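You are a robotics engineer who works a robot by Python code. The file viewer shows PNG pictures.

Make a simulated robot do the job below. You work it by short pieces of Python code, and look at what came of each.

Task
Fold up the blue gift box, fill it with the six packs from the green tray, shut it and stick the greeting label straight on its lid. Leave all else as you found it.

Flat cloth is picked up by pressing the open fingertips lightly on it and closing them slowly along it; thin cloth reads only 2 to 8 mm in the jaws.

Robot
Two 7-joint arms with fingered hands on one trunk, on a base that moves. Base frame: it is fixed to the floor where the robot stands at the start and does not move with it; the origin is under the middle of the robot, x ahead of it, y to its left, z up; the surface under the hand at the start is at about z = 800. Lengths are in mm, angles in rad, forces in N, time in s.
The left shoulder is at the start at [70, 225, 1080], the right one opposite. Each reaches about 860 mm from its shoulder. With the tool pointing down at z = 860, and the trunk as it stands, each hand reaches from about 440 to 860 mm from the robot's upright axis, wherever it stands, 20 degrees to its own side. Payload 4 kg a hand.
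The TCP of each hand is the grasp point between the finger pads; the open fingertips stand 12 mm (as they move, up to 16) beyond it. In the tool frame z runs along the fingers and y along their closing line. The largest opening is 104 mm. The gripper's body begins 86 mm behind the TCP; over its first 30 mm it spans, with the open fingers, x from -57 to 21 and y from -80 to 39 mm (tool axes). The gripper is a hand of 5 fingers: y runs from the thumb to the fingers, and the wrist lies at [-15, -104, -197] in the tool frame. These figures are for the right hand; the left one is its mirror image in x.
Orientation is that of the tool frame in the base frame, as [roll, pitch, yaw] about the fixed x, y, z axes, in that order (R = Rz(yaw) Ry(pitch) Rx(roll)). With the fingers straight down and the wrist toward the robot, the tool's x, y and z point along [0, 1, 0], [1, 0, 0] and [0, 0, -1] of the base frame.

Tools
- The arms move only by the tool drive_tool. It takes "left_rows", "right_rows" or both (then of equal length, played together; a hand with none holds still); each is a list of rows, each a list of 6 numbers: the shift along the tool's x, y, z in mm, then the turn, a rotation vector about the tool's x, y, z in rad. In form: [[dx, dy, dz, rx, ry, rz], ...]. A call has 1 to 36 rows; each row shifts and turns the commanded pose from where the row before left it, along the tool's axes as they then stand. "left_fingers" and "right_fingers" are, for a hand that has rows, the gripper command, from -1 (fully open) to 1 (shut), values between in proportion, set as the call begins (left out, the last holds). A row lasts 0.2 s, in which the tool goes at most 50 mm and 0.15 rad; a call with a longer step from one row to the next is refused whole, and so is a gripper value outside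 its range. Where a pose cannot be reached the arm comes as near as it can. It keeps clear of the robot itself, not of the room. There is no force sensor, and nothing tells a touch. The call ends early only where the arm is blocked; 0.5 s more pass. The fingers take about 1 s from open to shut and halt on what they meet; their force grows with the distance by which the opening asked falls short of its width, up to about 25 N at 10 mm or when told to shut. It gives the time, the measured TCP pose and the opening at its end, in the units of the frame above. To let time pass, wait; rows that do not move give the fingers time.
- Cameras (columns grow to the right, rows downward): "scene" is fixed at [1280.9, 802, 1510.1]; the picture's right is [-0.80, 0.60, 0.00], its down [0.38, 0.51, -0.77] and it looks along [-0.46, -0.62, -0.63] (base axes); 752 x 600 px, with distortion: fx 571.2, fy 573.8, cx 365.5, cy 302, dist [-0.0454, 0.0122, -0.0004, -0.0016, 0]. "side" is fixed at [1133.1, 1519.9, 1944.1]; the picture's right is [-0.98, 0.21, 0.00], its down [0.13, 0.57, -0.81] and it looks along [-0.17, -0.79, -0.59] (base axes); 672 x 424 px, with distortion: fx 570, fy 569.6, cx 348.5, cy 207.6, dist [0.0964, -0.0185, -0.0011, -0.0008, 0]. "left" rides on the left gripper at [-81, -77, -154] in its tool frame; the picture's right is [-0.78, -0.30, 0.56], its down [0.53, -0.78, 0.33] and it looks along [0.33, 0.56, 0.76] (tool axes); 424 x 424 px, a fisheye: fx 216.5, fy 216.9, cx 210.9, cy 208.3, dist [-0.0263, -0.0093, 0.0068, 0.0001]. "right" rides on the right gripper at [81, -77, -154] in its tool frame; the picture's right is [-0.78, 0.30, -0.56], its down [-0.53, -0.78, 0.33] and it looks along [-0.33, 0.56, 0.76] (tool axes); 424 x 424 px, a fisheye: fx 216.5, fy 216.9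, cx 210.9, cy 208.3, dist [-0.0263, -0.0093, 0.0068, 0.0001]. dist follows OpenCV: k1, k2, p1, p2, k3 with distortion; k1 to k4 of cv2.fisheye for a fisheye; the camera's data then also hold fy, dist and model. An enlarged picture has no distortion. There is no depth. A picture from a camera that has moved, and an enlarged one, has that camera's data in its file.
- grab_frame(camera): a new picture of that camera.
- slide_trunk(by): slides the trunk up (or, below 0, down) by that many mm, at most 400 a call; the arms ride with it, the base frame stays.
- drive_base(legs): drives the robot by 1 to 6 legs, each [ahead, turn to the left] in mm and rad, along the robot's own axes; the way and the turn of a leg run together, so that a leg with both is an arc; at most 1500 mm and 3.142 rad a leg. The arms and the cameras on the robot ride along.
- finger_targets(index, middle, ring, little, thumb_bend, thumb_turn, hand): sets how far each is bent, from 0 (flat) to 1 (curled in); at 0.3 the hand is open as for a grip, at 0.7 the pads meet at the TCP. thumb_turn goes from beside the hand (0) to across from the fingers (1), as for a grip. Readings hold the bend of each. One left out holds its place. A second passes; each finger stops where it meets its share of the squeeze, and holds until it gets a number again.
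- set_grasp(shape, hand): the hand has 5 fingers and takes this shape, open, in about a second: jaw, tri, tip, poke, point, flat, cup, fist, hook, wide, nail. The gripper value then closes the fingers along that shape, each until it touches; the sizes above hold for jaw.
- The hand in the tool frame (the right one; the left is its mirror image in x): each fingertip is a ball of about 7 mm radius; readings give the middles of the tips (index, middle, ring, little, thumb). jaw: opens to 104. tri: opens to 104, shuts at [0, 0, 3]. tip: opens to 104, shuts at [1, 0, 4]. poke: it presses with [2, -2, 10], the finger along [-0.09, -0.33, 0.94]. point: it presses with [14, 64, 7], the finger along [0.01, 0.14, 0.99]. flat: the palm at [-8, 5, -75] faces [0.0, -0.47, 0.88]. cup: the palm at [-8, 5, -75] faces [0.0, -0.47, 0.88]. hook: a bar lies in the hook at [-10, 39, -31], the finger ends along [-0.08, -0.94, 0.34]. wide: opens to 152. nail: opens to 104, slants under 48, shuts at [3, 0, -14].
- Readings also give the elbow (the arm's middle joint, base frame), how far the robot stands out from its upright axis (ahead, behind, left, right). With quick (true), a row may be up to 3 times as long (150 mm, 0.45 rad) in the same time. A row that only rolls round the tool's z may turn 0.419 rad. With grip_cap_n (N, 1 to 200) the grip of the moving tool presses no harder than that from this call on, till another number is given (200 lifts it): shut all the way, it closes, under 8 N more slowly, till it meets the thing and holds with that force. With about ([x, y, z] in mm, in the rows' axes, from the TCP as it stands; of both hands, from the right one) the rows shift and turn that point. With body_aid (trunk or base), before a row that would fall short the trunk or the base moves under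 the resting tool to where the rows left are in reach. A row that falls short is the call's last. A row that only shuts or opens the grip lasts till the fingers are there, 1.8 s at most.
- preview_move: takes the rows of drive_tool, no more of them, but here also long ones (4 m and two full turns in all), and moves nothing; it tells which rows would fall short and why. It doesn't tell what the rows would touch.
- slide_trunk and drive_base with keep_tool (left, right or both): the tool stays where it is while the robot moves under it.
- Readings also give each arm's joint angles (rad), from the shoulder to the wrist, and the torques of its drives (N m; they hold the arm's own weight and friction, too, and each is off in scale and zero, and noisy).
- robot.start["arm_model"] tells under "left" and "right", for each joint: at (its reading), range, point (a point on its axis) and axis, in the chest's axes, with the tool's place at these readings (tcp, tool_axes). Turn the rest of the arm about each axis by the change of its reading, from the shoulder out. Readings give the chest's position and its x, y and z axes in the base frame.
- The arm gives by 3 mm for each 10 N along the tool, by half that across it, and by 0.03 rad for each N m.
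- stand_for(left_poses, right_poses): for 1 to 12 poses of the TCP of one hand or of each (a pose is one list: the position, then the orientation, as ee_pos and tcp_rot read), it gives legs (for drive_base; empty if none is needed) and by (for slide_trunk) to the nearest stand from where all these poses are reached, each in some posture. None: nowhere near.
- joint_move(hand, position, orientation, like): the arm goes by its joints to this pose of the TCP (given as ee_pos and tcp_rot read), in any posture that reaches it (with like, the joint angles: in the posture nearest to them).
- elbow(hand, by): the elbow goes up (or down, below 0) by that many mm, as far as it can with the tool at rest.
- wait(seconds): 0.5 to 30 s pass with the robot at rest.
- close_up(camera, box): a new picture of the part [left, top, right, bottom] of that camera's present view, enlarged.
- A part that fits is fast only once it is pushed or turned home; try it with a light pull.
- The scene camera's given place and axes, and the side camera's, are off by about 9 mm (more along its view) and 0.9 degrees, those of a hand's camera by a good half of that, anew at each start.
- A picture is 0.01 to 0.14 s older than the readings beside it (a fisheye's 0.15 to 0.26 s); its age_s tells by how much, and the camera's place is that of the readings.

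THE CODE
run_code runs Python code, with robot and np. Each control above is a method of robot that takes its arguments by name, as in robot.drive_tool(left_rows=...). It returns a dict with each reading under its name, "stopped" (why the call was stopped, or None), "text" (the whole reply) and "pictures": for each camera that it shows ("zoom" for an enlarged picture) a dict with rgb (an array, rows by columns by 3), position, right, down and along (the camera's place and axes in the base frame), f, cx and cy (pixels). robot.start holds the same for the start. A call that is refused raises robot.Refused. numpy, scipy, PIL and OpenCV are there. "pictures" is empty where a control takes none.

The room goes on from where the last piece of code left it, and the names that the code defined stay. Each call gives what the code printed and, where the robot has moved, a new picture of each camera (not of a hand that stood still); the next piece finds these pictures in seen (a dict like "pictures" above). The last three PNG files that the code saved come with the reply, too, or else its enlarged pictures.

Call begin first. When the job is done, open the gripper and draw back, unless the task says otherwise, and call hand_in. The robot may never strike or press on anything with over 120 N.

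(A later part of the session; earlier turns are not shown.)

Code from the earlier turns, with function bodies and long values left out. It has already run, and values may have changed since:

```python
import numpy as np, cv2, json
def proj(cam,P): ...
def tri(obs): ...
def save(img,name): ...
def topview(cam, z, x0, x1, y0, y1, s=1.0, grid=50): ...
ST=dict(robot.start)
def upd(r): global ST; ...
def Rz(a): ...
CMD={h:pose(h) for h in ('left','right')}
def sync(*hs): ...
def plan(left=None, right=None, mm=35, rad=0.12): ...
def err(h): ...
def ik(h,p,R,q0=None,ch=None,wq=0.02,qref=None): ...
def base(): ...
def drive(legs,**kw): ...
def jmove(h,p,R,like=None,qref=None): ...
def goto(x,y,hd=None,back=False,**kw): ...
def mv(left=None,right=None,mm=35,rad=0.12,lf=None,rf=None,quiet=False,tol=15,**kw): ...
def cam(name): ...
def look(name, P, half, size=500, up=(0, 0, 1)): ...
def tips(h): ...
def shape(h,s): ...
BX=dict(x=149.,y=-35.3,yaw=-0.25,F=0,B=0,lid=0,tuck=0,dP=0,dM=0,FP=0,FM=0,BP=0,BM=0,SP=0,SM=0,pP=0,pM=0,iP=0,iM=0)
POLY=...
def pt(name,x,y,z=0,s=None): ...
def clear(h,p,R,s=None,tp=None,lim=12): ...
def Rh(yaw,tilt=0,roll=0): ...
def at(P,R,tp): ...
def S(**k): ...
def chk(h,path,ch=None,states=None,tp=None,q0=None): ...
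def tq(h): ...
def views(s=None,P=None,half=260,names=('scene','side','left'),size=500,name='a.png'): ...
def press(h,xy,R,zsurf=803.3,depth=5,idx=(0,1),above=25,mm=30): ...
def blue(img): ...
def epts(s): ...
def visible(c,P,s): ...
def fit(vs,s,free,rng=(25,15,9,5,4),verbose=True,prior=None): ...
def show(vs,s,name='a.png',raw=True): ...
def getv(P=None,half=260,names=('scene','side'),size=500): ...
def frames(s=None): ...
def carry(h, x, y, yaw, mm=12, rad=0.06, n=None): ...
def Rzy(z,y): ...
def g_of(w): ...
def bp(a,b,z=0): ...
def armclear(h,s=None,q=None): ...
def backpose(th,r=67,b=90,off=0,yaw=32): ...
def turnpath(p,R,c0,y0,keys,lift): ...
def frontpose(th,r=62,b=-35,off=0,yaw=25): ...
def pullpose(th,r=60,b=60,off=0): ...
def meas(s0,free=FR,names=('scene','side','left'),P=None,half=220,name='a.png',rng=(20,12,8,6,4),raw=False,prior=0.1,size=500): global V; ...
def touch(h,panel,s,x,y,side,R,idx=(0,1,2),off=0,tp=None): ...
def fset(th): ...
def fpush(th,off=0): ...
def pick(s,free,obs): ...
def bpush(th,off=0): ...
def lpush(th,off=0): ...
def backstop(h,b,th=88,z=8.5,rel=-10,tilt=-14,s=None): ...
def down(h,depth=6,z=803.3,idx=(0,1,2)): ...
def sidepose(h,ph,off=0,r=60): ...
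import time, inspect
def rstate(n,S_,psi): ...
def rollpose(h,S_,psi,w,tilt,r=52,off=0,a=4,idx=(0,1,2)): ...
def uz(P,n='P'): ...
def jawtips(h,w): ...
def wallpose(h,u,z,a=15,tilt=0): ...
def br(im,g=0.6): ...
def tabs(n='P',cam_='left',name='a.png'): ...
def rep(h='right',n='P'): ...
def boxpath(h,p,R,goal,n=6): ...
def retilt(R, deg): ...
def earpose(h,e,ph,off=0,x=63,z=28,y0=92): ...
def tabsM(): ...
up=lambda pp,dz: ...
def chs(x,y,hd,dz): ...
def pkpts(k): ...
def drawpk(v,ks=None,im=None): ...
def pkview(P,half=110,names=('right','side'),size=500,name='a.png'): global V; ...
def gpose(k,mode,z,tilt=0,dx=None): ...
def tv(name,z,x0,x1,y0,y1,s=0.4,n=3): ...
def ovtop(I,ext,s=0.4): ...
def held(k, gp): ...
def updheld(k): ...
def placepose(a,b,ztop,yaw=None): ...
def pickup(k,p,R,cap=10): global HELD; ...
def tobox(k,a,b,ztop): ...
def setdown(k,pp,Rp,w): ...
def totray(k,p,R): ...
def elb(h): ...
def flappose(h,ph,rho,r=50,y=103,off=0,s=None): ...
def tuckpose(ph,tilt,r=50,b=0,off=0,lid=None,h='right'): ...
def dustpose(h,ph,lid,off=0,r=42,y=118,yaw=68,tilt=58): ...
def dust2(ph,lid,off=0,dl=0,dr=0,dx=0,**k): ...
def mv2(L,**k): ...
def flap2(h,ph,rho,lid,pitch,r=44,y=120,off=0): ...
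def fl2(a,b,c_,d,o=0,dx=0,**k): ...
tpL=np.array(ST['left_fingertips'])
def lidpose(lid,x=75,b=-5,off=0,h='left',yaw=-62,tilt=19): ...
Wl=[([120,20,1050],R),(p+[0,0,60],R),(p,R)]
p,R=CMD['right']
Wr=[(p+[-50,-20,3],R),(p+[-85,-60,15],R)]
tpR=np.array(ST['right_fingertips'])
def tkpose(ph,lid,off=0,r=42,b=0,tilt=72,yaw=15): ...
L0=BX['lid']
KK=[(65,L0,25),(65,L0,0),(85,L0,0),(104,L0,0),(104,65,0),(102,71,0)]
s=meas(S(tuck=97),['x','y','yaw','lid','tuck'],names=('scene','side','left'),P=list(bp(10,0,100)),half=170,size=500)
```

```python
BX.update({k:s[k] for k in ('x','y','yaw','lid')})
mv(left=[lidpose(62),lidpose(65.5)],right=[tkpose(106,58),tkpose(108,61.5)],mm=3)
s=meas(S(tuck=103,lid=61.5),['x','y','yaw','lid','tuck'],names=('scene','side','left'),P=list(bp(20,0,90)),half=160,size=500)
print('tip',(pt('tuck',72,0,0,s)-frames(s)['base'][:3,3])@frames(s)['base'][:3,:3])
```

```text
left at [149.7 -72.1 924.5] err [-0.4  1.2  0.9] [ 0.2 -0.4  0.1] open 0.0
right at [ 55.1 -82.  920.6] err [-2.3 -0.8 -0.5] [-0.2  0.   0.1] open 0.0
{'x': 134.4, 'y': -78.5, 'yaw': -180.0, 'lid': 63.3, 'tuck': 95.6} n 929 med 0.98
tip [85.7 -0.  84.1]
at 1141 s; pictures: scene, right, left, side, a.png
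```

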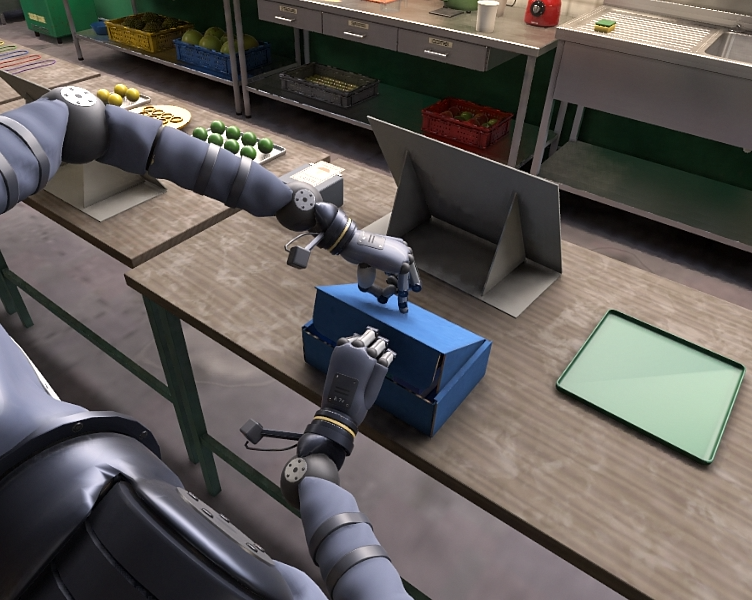

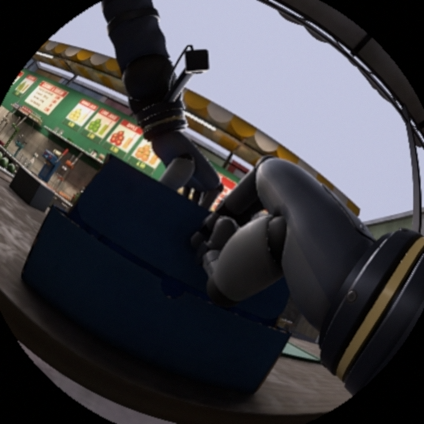

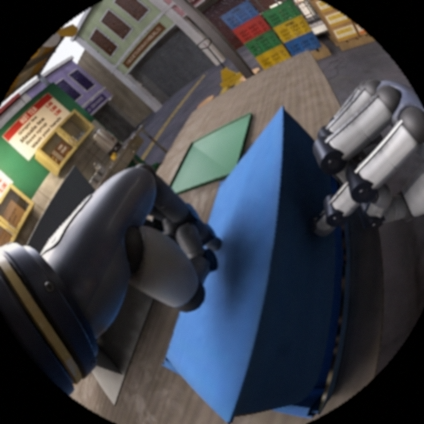

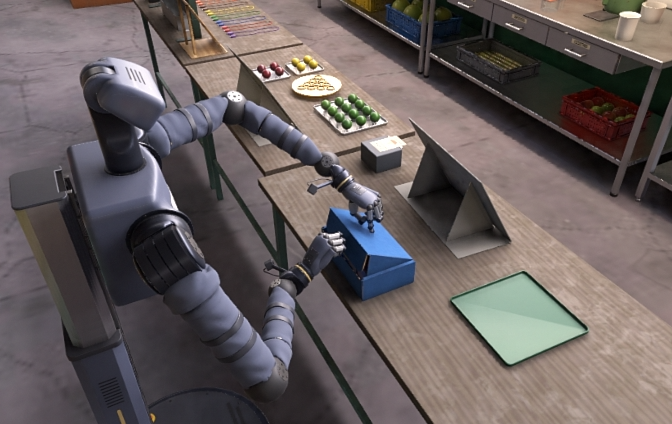

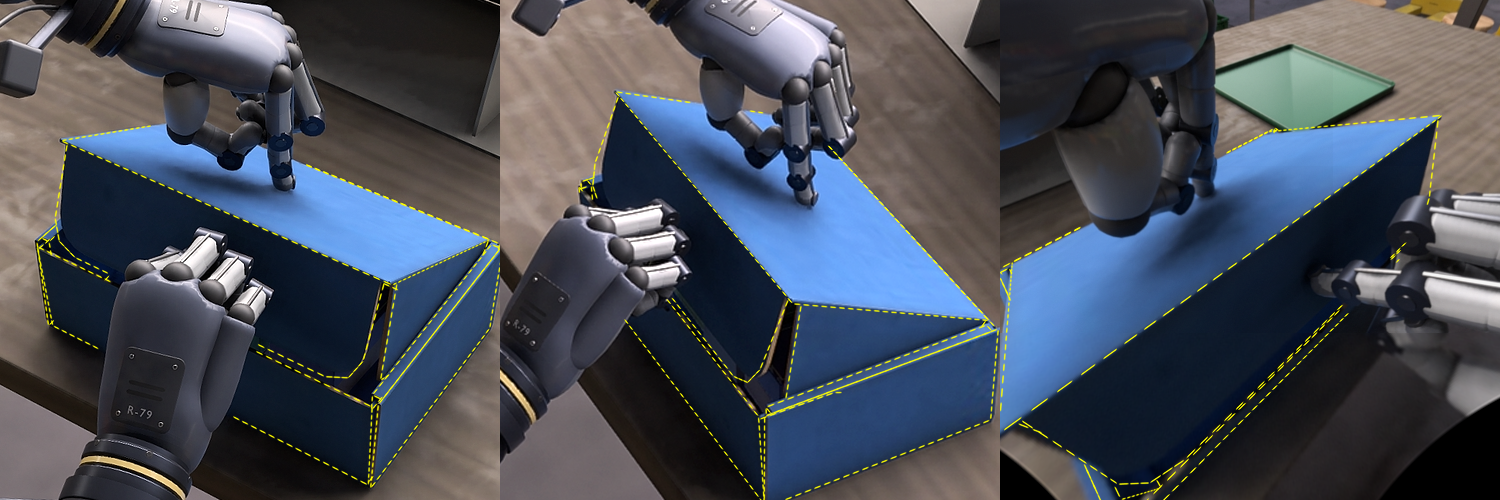

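```python
BX.update({k:s[k] for k in ('x','y','yaw','lid')})
vs=[look('scene',bp(75,105,100),60,500),look('side',bp(75,105,100),60,500),look('left',bp(78,-70,85),60,500)]
top=[];bot=[]
for v in vs:
    im=br(v['rgb'],0.5); top.append(im); im=np.ascontiguousarray(im.copy())
    for ph,col in ((96,(255,0,0)),(102,(255,255,0)),(108,(0,255,0))):
        P=np.array([pt('tuck',x,y,-1.35,S(tuck=ph)) for x,y in POLY['tuck']]); uv=proj(v,P)
        cv2.polylines(im,[np.round(uv*8).astype(np.int32)],False,col,1,cv2.LINE_AA,3)
    bot.append(im)
save(np.vstack([np.hstack(top),np.hstack(bot)]),'a.png')
```

```text
at 1141 s; pictures: a.png
```

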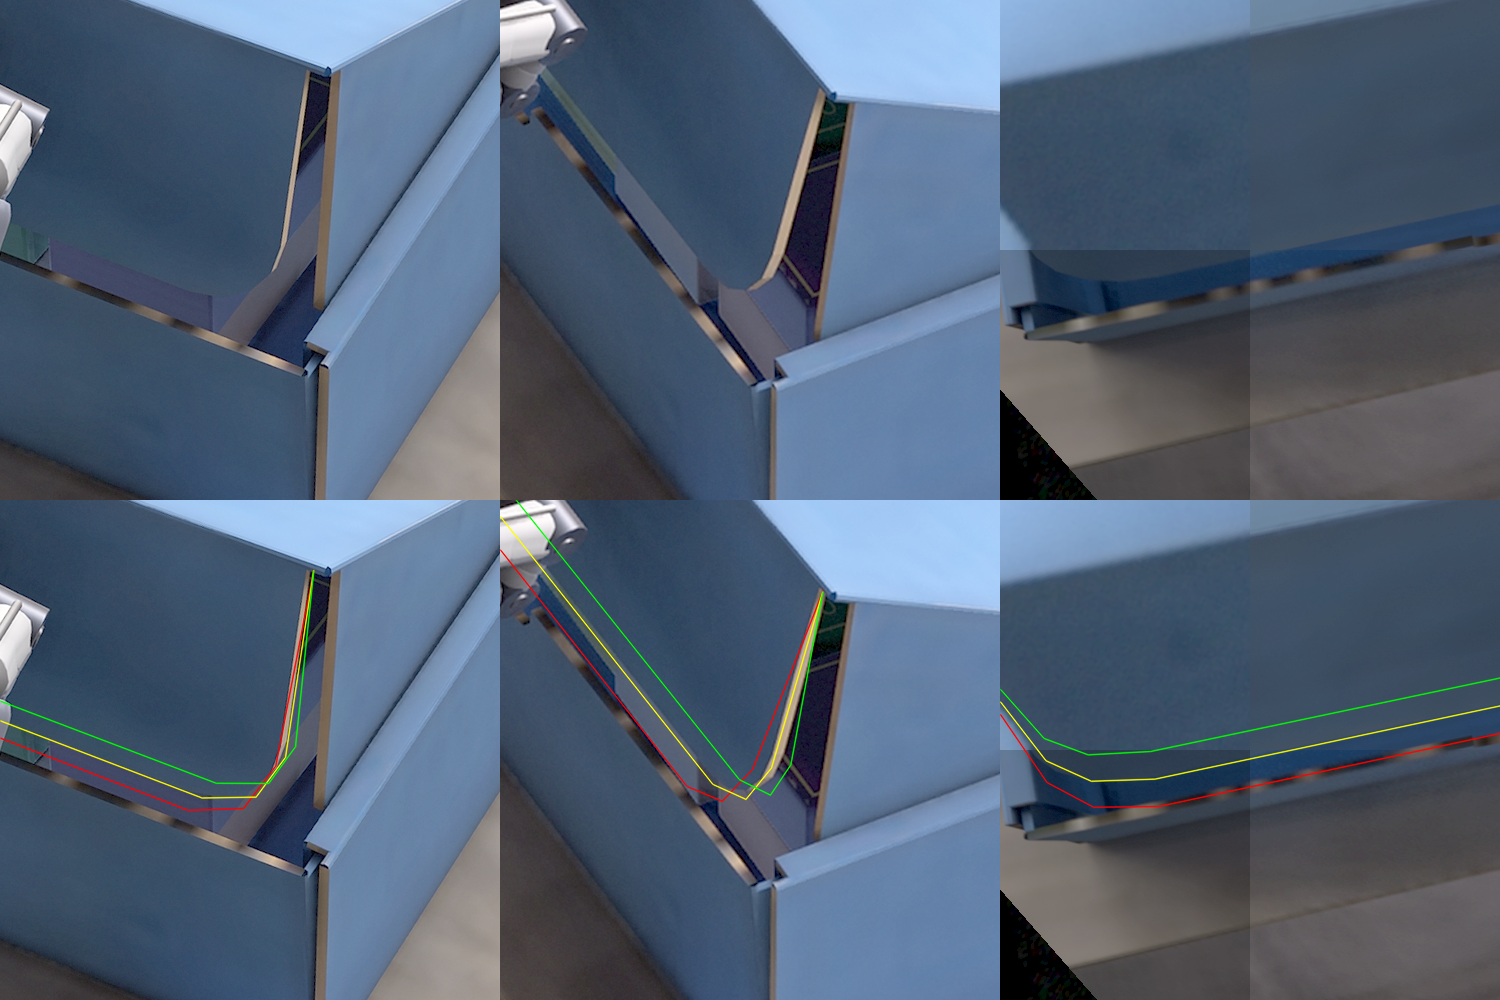

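```python
print(lidpose(66.7)[0]-CMD['left'][0],tkpose(104,62)[0]-CMD['right'][0])
mv(left=[lidpose(70,x=77),lidpose(74.5,x=77)],right=[tkpose(104,66),tkpose(102,70.5)],mm=3)
p,R=CMD['right']
mv(right=[(p+[-12,0,3],R)],mm=3,quiet=True); mv(right=[(p+[-70,-60,50],R)],mm=20,quiet=True)
s=meas(S(tuck=96,lid=71),['x','y','yaw','lid','F'],names=('scene','side','right'),P=list(bp(20,0,80)),half=160,size=500,raw=True)
```

```text
[ 2.7  0.5 -1.4] [ 0.5 -0.2 -0.1]
left at [147.3 -72.  915.9] err [1.1 0.8 2.4] [ 0.1 -0.5  0.1] open 0.0
right at [ 49.8 -81.6 895.6] err [-2.8 -0.2 -2. ] [-0.4  0.1  0.1] open 0.0
{'x': 135.0, 'y': -79.4, 'yaw': -179.9, 'lid': 69.2, 'F': 86.6} n 904 med 0.86
at 1147 s; pictures: scene, right, left, side, a.png
```

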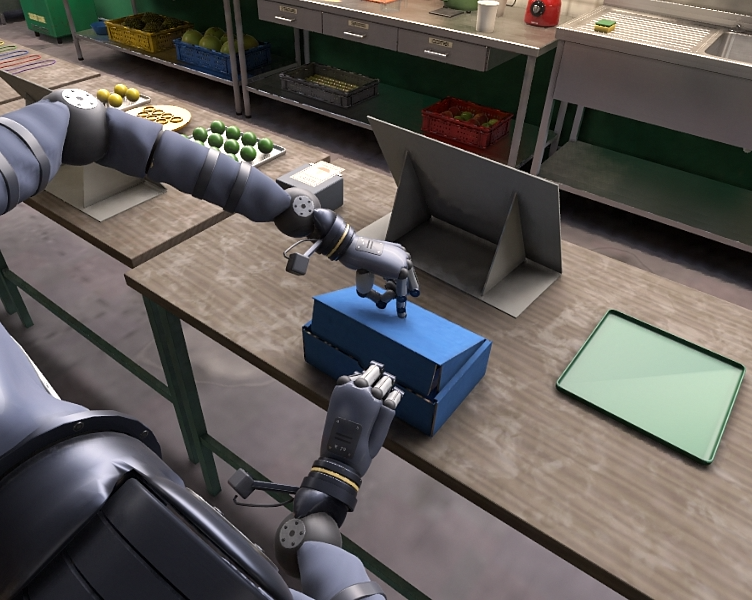

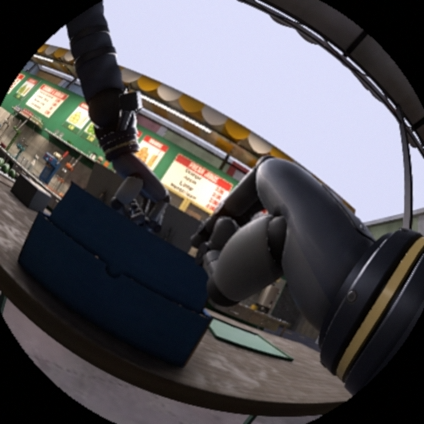

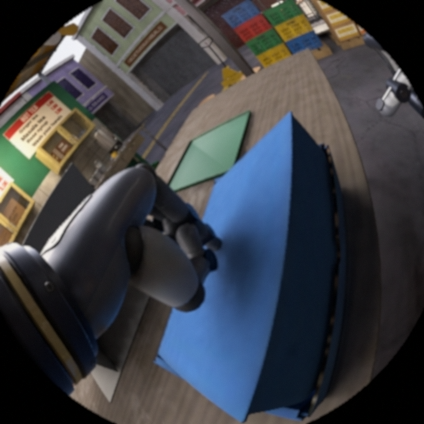

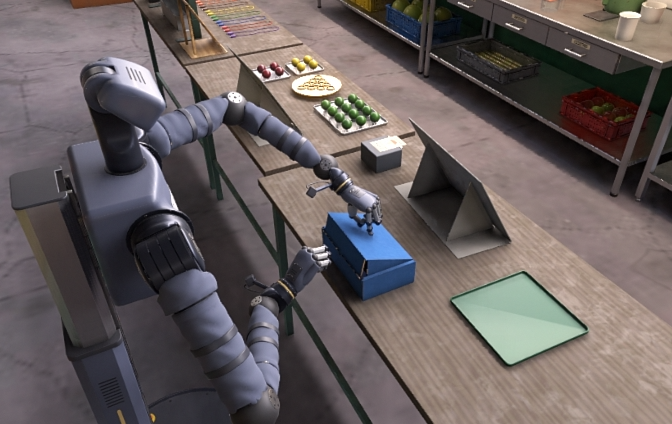

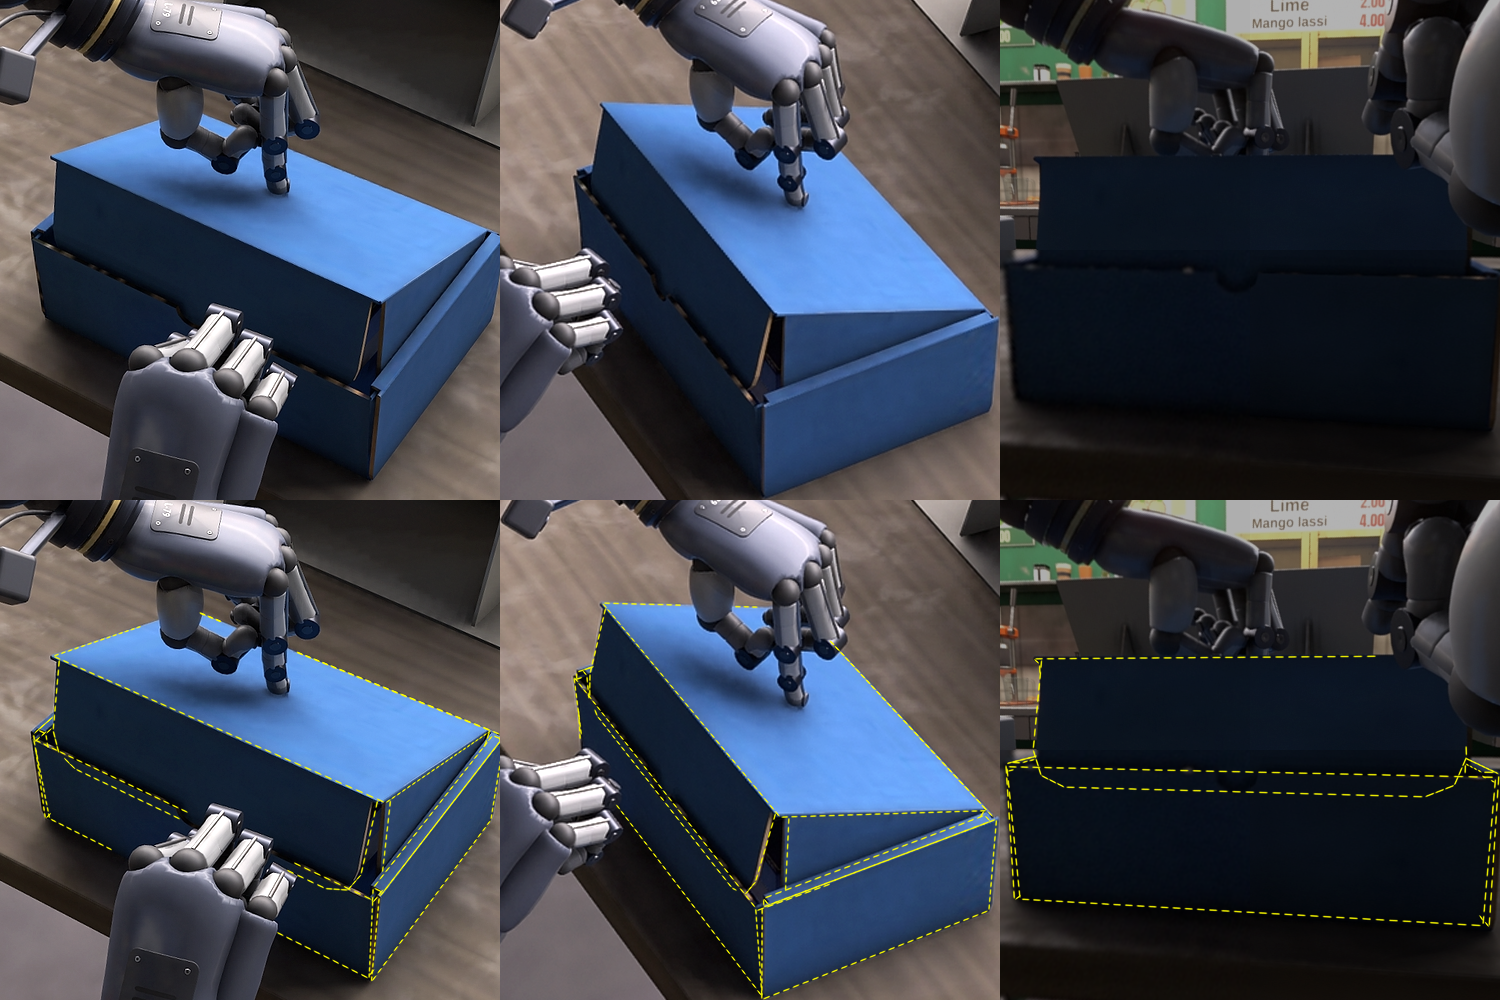

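```python
BX.update({k:s[k] for k in ('x','y','yaw','lid','F')}); BX['tuck']=90
mv(left=[lidpose(l,x=78) for l in (80,86,91,94)],mm=3)
s=meas(S(lid=89),['x','y','yaw','lid','F','B'],names=('scene','side','right'),P=list(bp(10,0,60)),half=160,size=500,raw=True); print(tips('left')[0])
```

```text
left at [140.6 -72.2 891.6] err [0.4 1.5 3.7] [ 0.2 -0.5 -0. ] open 0.0
{'x': 135.4, 'y': -79.6, 'yaw': -179.8, 'lid': 89.6, 'F': 85.4, 'B': 89.8} n 1042 med 0.16
[140.6 -76.8 888.8]
at 1150 s; pictures: scene, left, side, a.png
```

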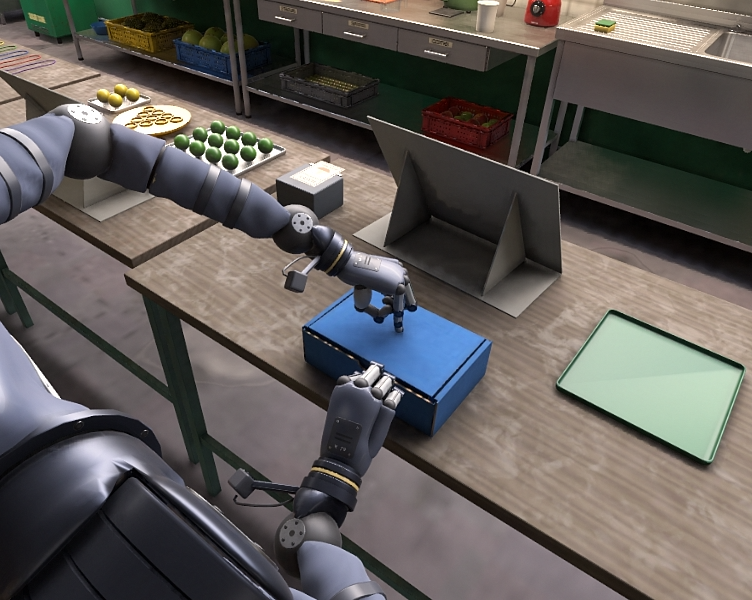

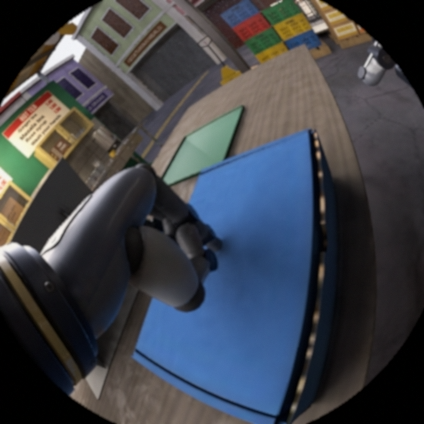

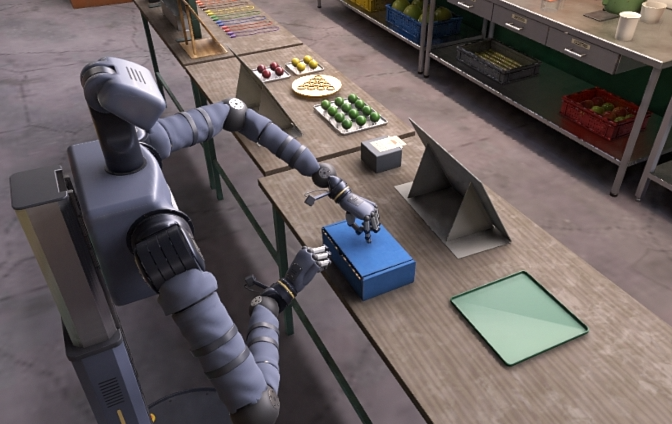

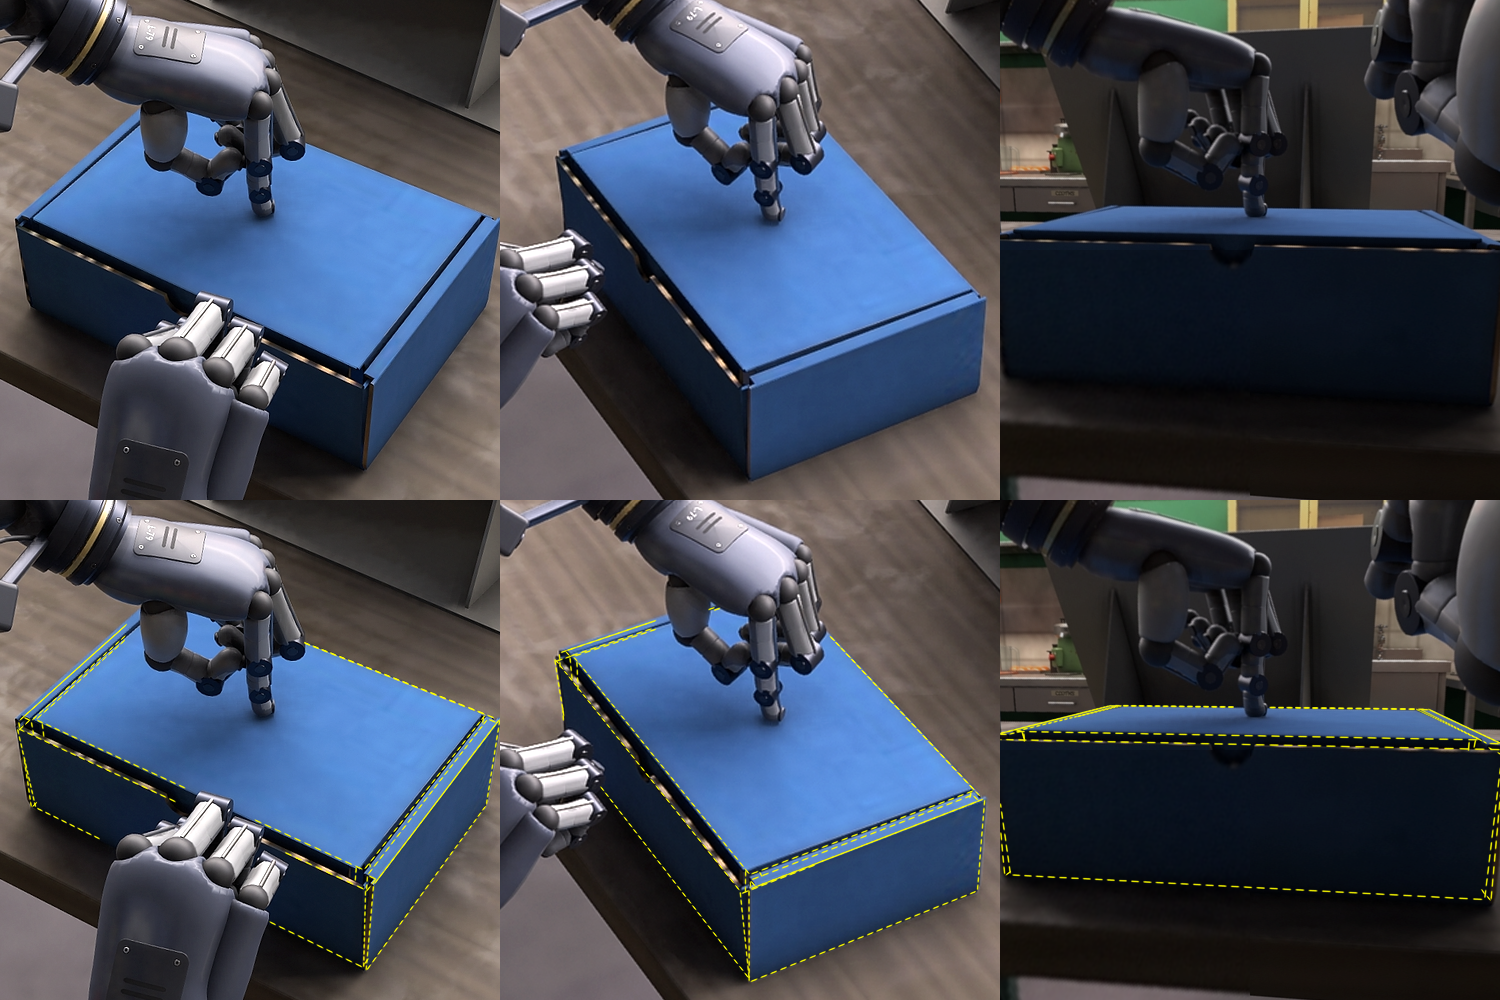

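```python
BX.update({k:s[k] for k in ('x','y','yaw','lid','F','B')})
def fpose(F,off=0,z=56,b=0): return touch('right','F',S(F=F),z,b,-1,Rh(BX['yaw']+180+15,62),idx=(0,),off=off,tp=tpR)
print(clear('right',*fpose(91),S(F=91),lim=20))
mv(left=[lidpose(96,x=78)],mm=2,quiet=True)
mv(right=[fpose(85,25)],mm=20,quiet=True); mv(right=[fpose(85,2),fpose(91,-3)],mm=3)
upd(robot.wait(seconds=8))
s=meas(S(F=90),['x','y','yaw','lid','F','B'],names=('scene','side'),P=list(bp(10,0,60)),half=160,size=500,name='b.png')
mv(right=[fpose(88,12)],mm=3,quiet=True); mv(right=[(CMD['right'][0]+[-60,-110,70],CMD['right'][1])],mm=25,quiet=True)
mv(left=[lidpose(90,x=78,off=12)],mm=3,quiet=True); mv(left=[(CMD['left'][0]+[-40,140,80],CMD['left'][1])],mm=25,quiet=True)
upd(robot.wait(seconds=3))
s=meas(S(F=88,lid=88),['x','y','yaw','lid','F','B'],names=('scene','side','right'),P=list(bp(10,0,60)),half=160,size=500,raw=True)
```

```text
{'F': 'f0:-2', 'lid': 'f0:11', 'tuck': 'f0:1'}
right at [ 47.  -82.3 860.9] err [-2.6  0.4 -0.4] [ 0.1 -0.1  0.1] open 0.0
{'x': 142.2, 'y': -79.6, 'yaw': -179.5, 'lid': 93.7, 'F': 88.7, 'B': 89.3} n 673 med 0.21
{'x': 142.6, 'y': -79.5, 'yaw': -179.5, 'lid': 92.4, 'F': 88.3, 'B': 89.5} n 1243 med 0.3
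at 1174 s; pictures: scene, right, left, side, b.png, a.png
```

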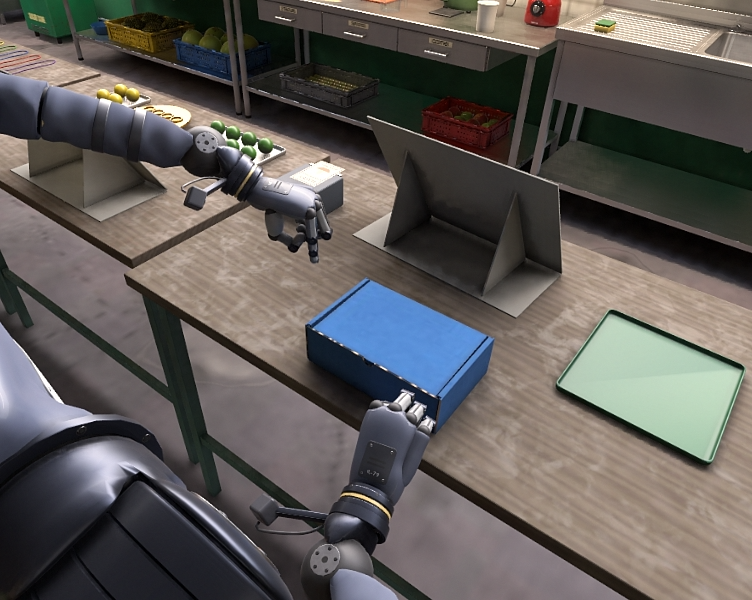

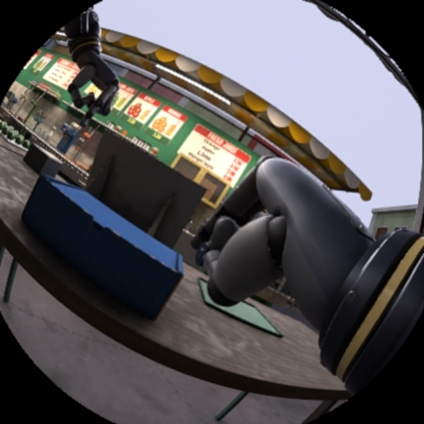

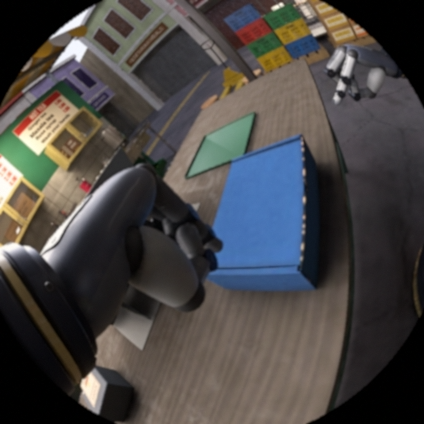

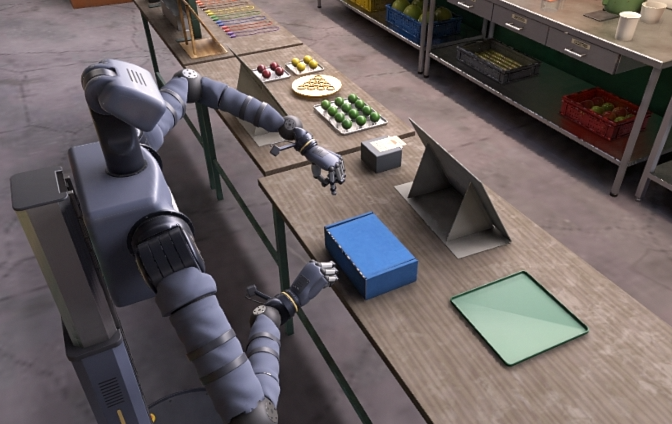

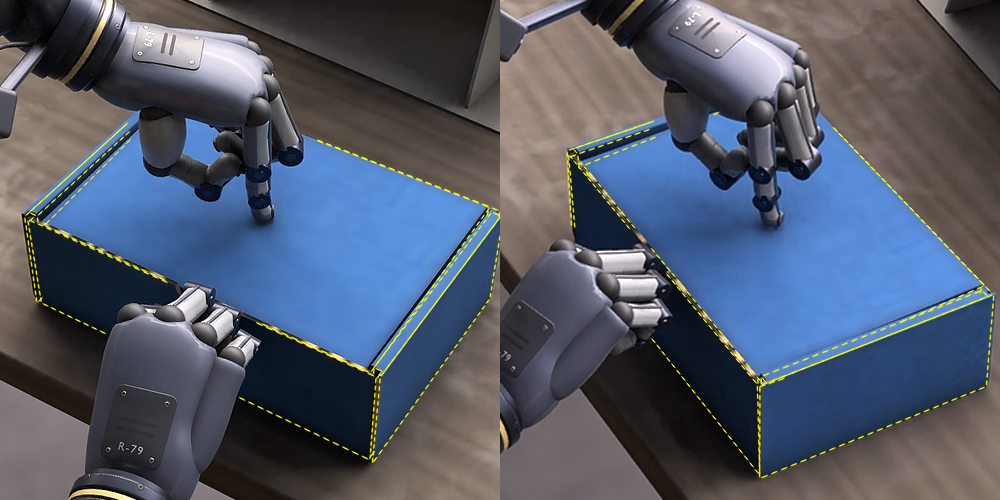

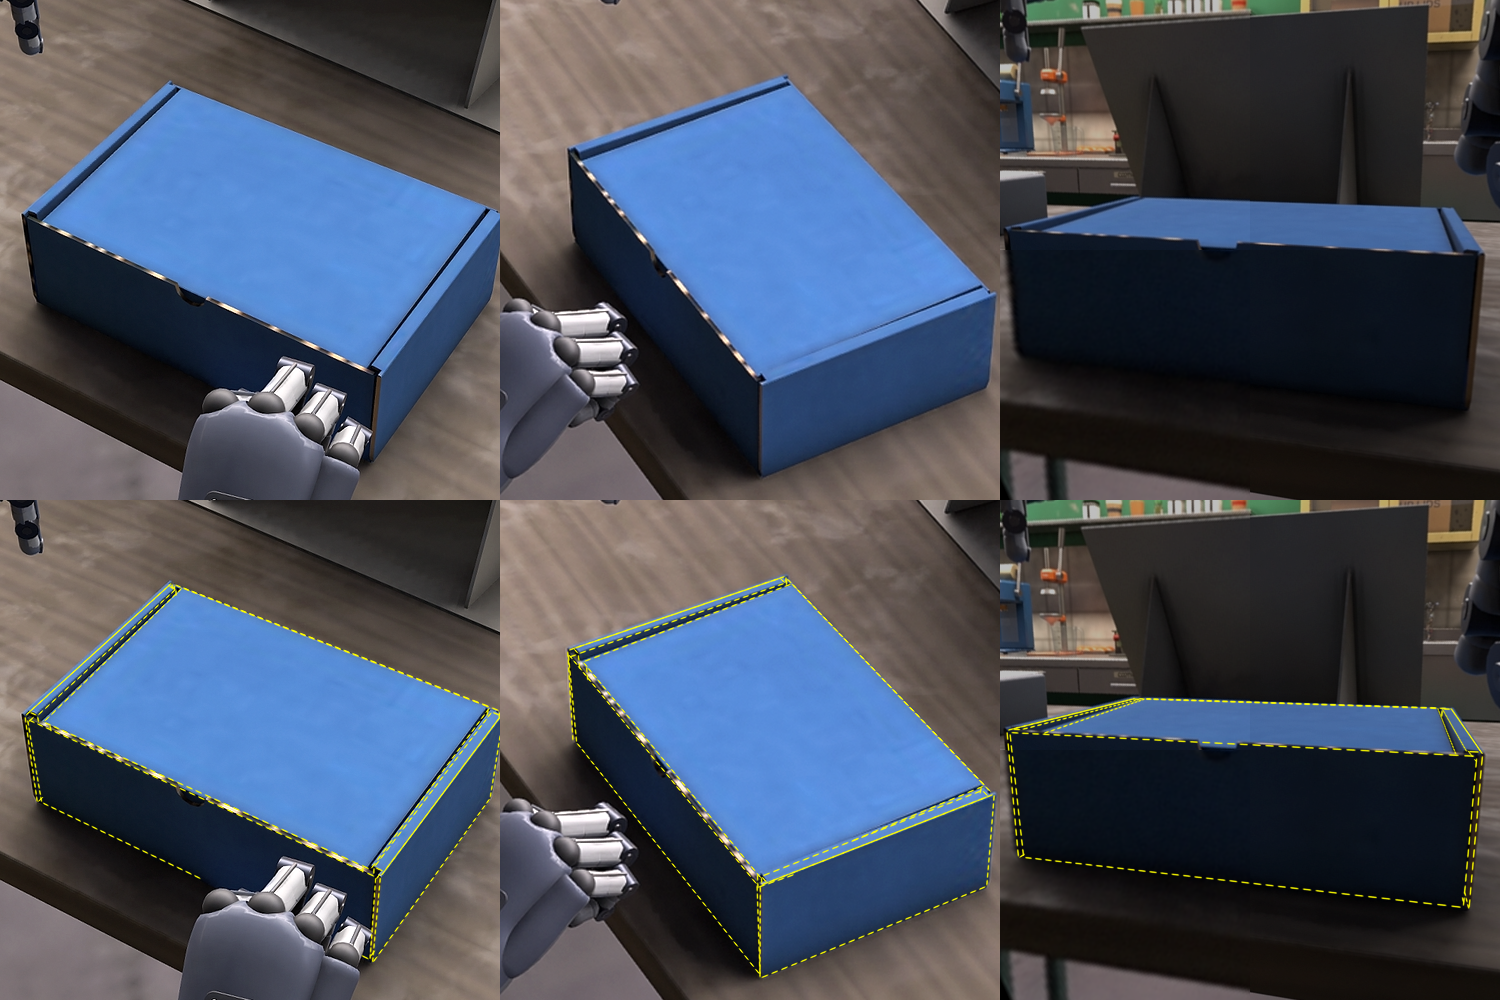

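```python
BX.update({k:s[k] for k in ('x','y','yaw','lid','F','B')}); print(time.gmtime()[3:5])
mv(left=[([150,330,1020],Rh(-5,25))],mm=30,quiet=True)
A=look('scene',[455,405,860],90,600); B=look('side',[455,405,860],90,600); C=look('left',[455,405,860],90,600)
save(np.hstack([A['rgb'],B['rgb'],C['rgb']]),'a.png')
```

```text
(6, 6)
at 1179 s; pictures: scene, left, side, a.png
```

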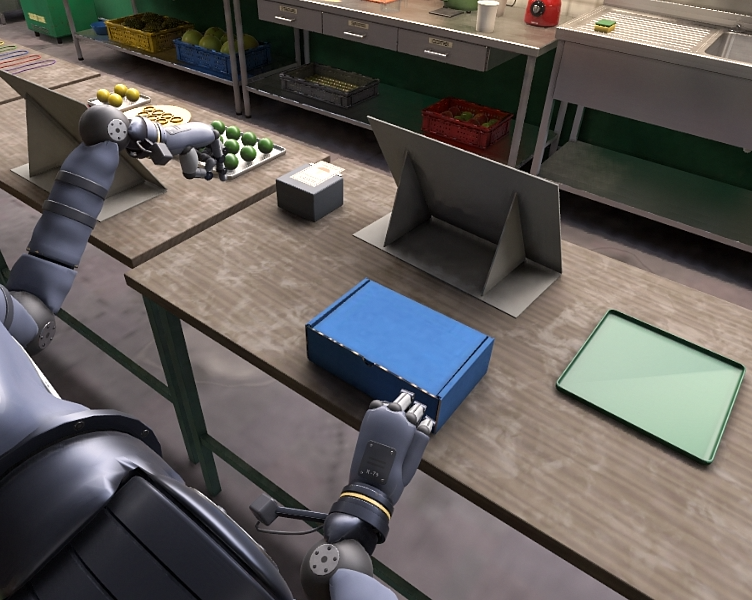

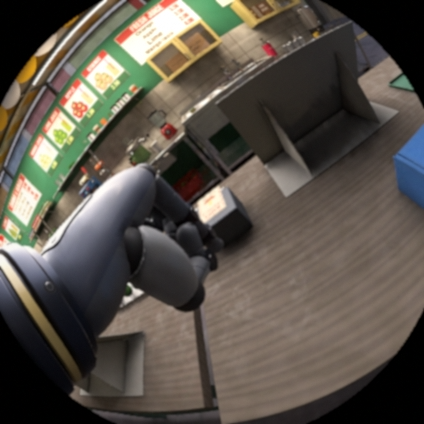

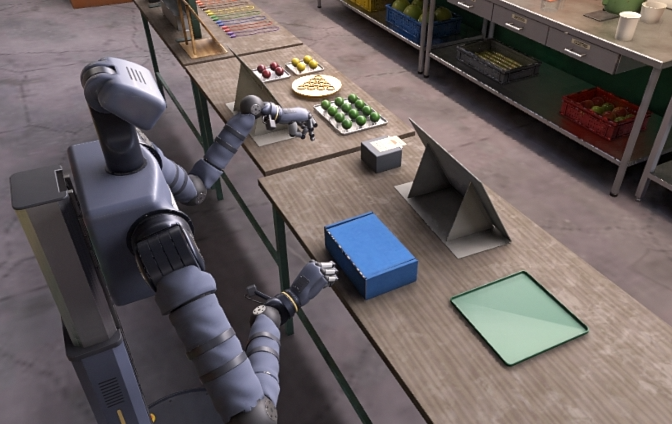

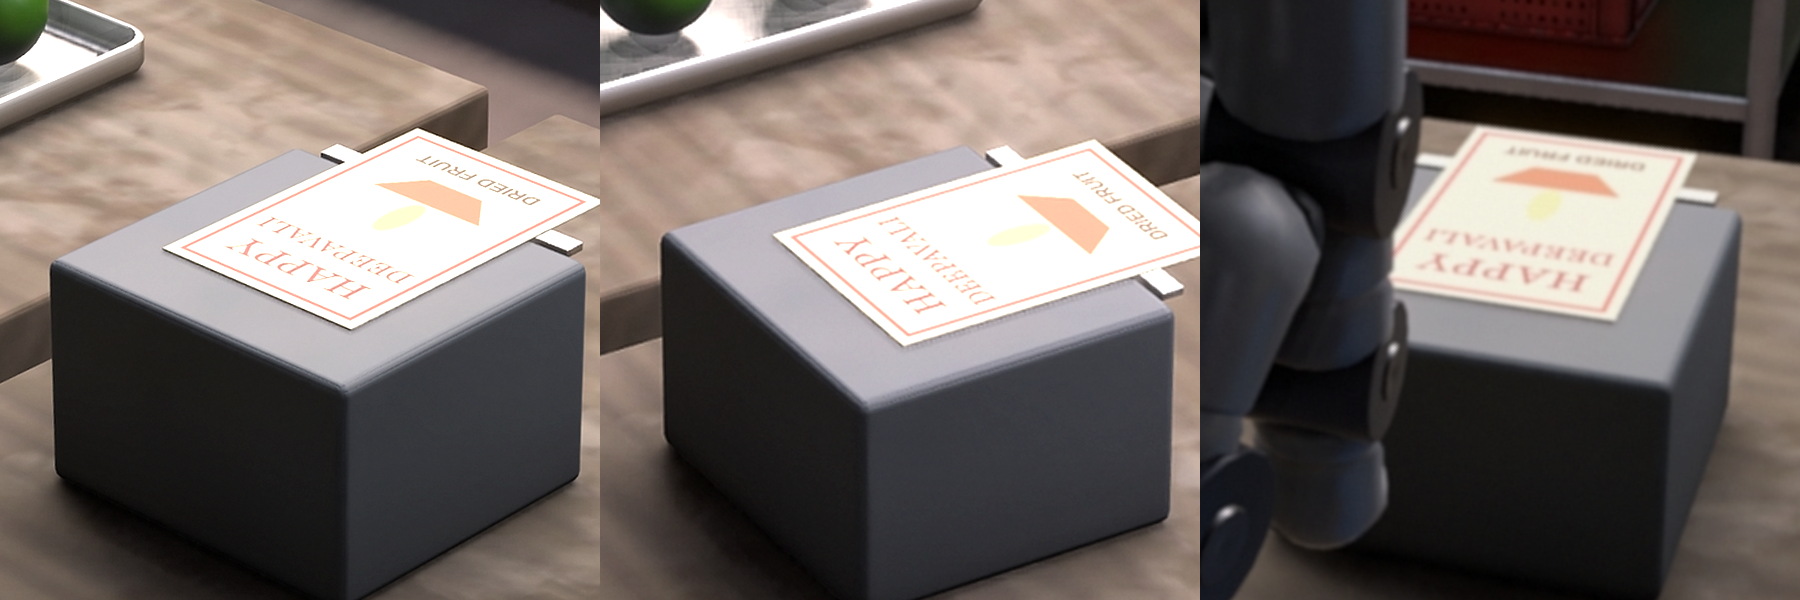

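```python
def T3(a=None,b=None,c=None):
    o=[(v,np.array(u,float)-[dx,0]) for v,u,dx in ((A,a,0),(B,b,600),(C,c,1200)) if u is not None]; P,r=tri(o); return np.round(P,1),r
for nm,o in dict(lab_nl=((163,248),(773,235)),lab_nr=((350,329),(905,346),(1616,321)),lab_fl=((417,128),(1093,139),(1476,126)),lab_fr=((601,202),None,(1697,153)),
   bar_ln=((321,151),(986,154)),bar_lf=((338,144),(1002,144)),bar_rn=((568,251),(1165,296),(1716,199)),bar_rf=((583,243),(1183,287),(1718,192)),
   blk_nr=((347,391),(866,409),(1669,385)),blk_fr=((585,265),(1172,313),(1740,212)),blk_nl=((51,266),(661,238)),blk_fl=((300,149),(968,146)),blk_bot=((577,482),(1168,520))).items(): print(nm,*T3(*o))
```

```text
lab_nl [429.3 436.8 875.1] [0.7 0.7]
lab_nr [432.3 363.6 872.9] [0.8 0.7 0.1]
lab_fl [547.  442.3 872.3] [1.3 1.1 0.6]
lab_fr [547.5 365.5 872.9] [0.1 0.1]
bar_ln [511.1 448.5 874.5] [1.1 1.1]
bar_lf [515.1 445.3 877.4] [0.3 0.3]
bar_rn [515.6 352.  871.9] [0.7 1.6 1. ]
bar_rf [522.8 352.8 871.7] [1.  1.1 0.5]
blk_nr [407.1 342.3 870.6] [0.9 1.1 0.5]
blk_fr [513.1 343.7 870.6] [1.2 1.4 0.5]
blk_nl [401.6 456.3 872.5] [0.7 0.7]
blk_fl [509.2 455.8 873.8] [0.7 0.7]
blk_bot [511.4 341.8 798.4] [0.1 0.1]
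at 1179 s; pictures: none, as the robot has not moved
```

```python
shape('left','jaw'); shape('right','jaw')
mv(left=[([-20,130,980],Rh(-10,50))],right=[([-20,-290,980],Rh(10,50))],mm=30,lf=0,rf=0)
for h in ('left','right'):
    try: upd(robot.elbow(hand=h,by=-300))
    except Exception as e: print(e)
sync(); print(elb('left'),elb('right'),ST['stands out'],ST['left_joint angles'],ST['right_joint angles'])
drive([[-360,0],[0,-np.pi/2]])
def floorview(names=('left','right'),half=1800,s=5.0):
    bx,by,th=base(); ims=[]
    for n in names:
        im=topview(cam(n),0,bx-half,bx+half,by-half,by+half,s=s,grid=500); ims.append(im)
    return np.hstack(ims)
save(floorview(),'a.png')
```

```text
left at [-20.  130.9 981.1] err [-0.   0.9  1.1] [-0.1 -0.2  0.2] open 51.8
right at [ -20.  -291.   978.6] err [ 0.  -1.  -1.4] [ 0.1 -0.   0.3] open 51.9
[-517.3  144.6  903.5] [-502.9 -484.1  957.9] [500.0, 270.0, 317.0, 480.0] [-0.382, -0.016, 0.159, 2.416, -2.531, 0.592, 2.646] [-0.396, 0.586, -0.112, 2.403, 2.827, 0.464, -2.361]
base [-847.  -79.] -90.6 odo [1767.2, 546.4, 1.819] out [501.0, 270.0, 316.0, 482.0]
at 1193 s; pictures: scene, right, left, side, a.png
```

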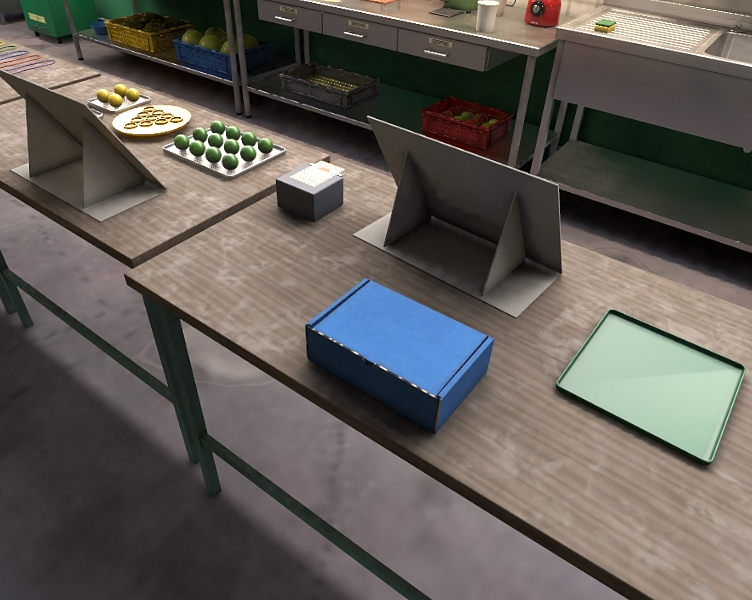

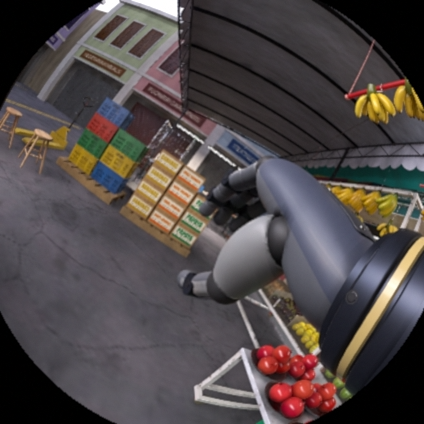

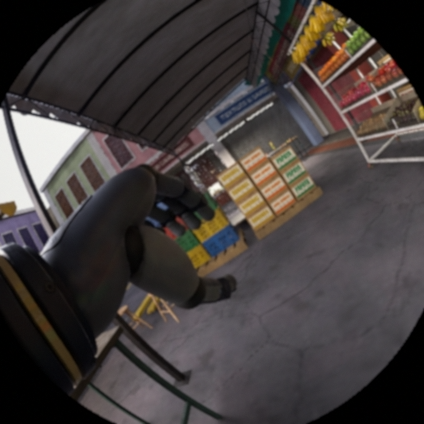

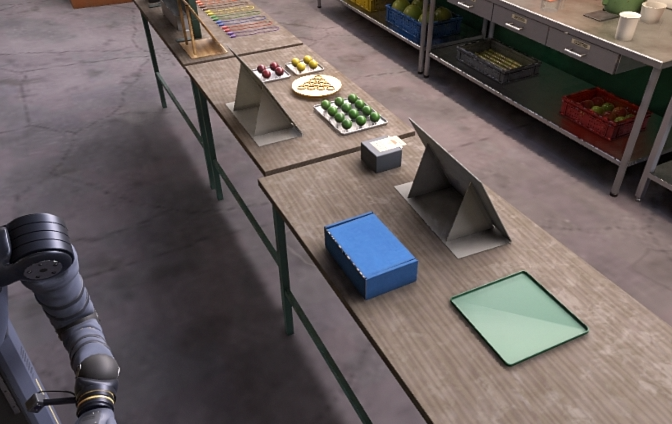

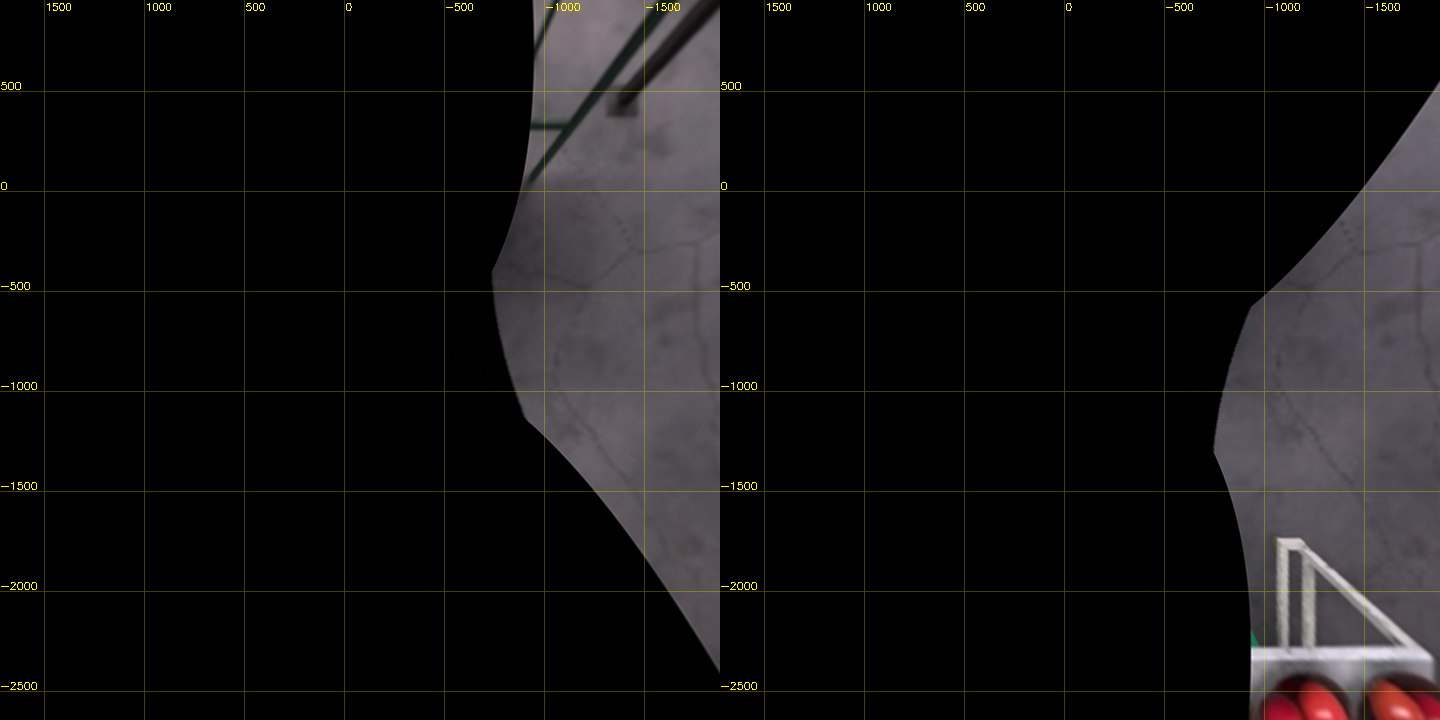

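```python
def rel(x,y,z):
    bx,by,th=base(); return np.array([bx,by,0])+Rz(np.degrees(th))@[x,y,z]
def hd(): return np.degrees(base()[2])
QD=[0.0,0.1,-0.1,2.0,0.1,-1.0,0.1]
for h,g in (('left',1),('right',-1)):
    p=rel(460,g*215,930); R=Rh(hd()-g*3,25); q,e1,e2,el=ik(h,p,R,qref=QD); print(q,e1,e2); jmove(h,p,R,like=q)
print(ST['stands out'])
goto(-800,-1600); goto(-94,-2100,14)
def floorview(x0,x1,y0,y1,names=('left','right'),s=4.0): return np.hstack([topview(cam(n),0,x0,x1,y0,y1,s=s,grid=250) for n in names])
save(floorview(0,2600,-3200,-700),'a.png')
```

```text
[-0.2  0.2 -0.   2.4  0.1 -1.1  0.1] 8.266216024300363e-05 1.491867988693516e-06
left at [-637.2 -539.9  929.4] err [-0.1  1.1 -0.6] [-0.  0. -0.] q [-0.202, 0.168, -0.021, 2.419, 0.08, -1.124, 0.108]
[-0.2  0.2 -0.   2.4  0.1 -1.1  0.1] 8.254897389717053e-05 1.412447393845331e-06
right at [-1065.3  -535.9   931.1] err [1.5 0.8 1.1] [0.2 0.  0.1] q [-0.197, 0.218, -0.038, 2.421, 0.079, -1.127, 0.164]
[509.0, 270.0, 335.0, 354.0]
base [ -811. -1583.] -89.0 odo [1346.7, 1995.8, 1.844] out [509.0, 270.0, 335.0, 354.0]
base [ -125. -2090.] 12.8 odo [559.7, 2308.2, -2.663] out [509.0, 270.0, 335.0, 355.0]
at 1219 s; pictures: scene, right, left, side, a.png
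```

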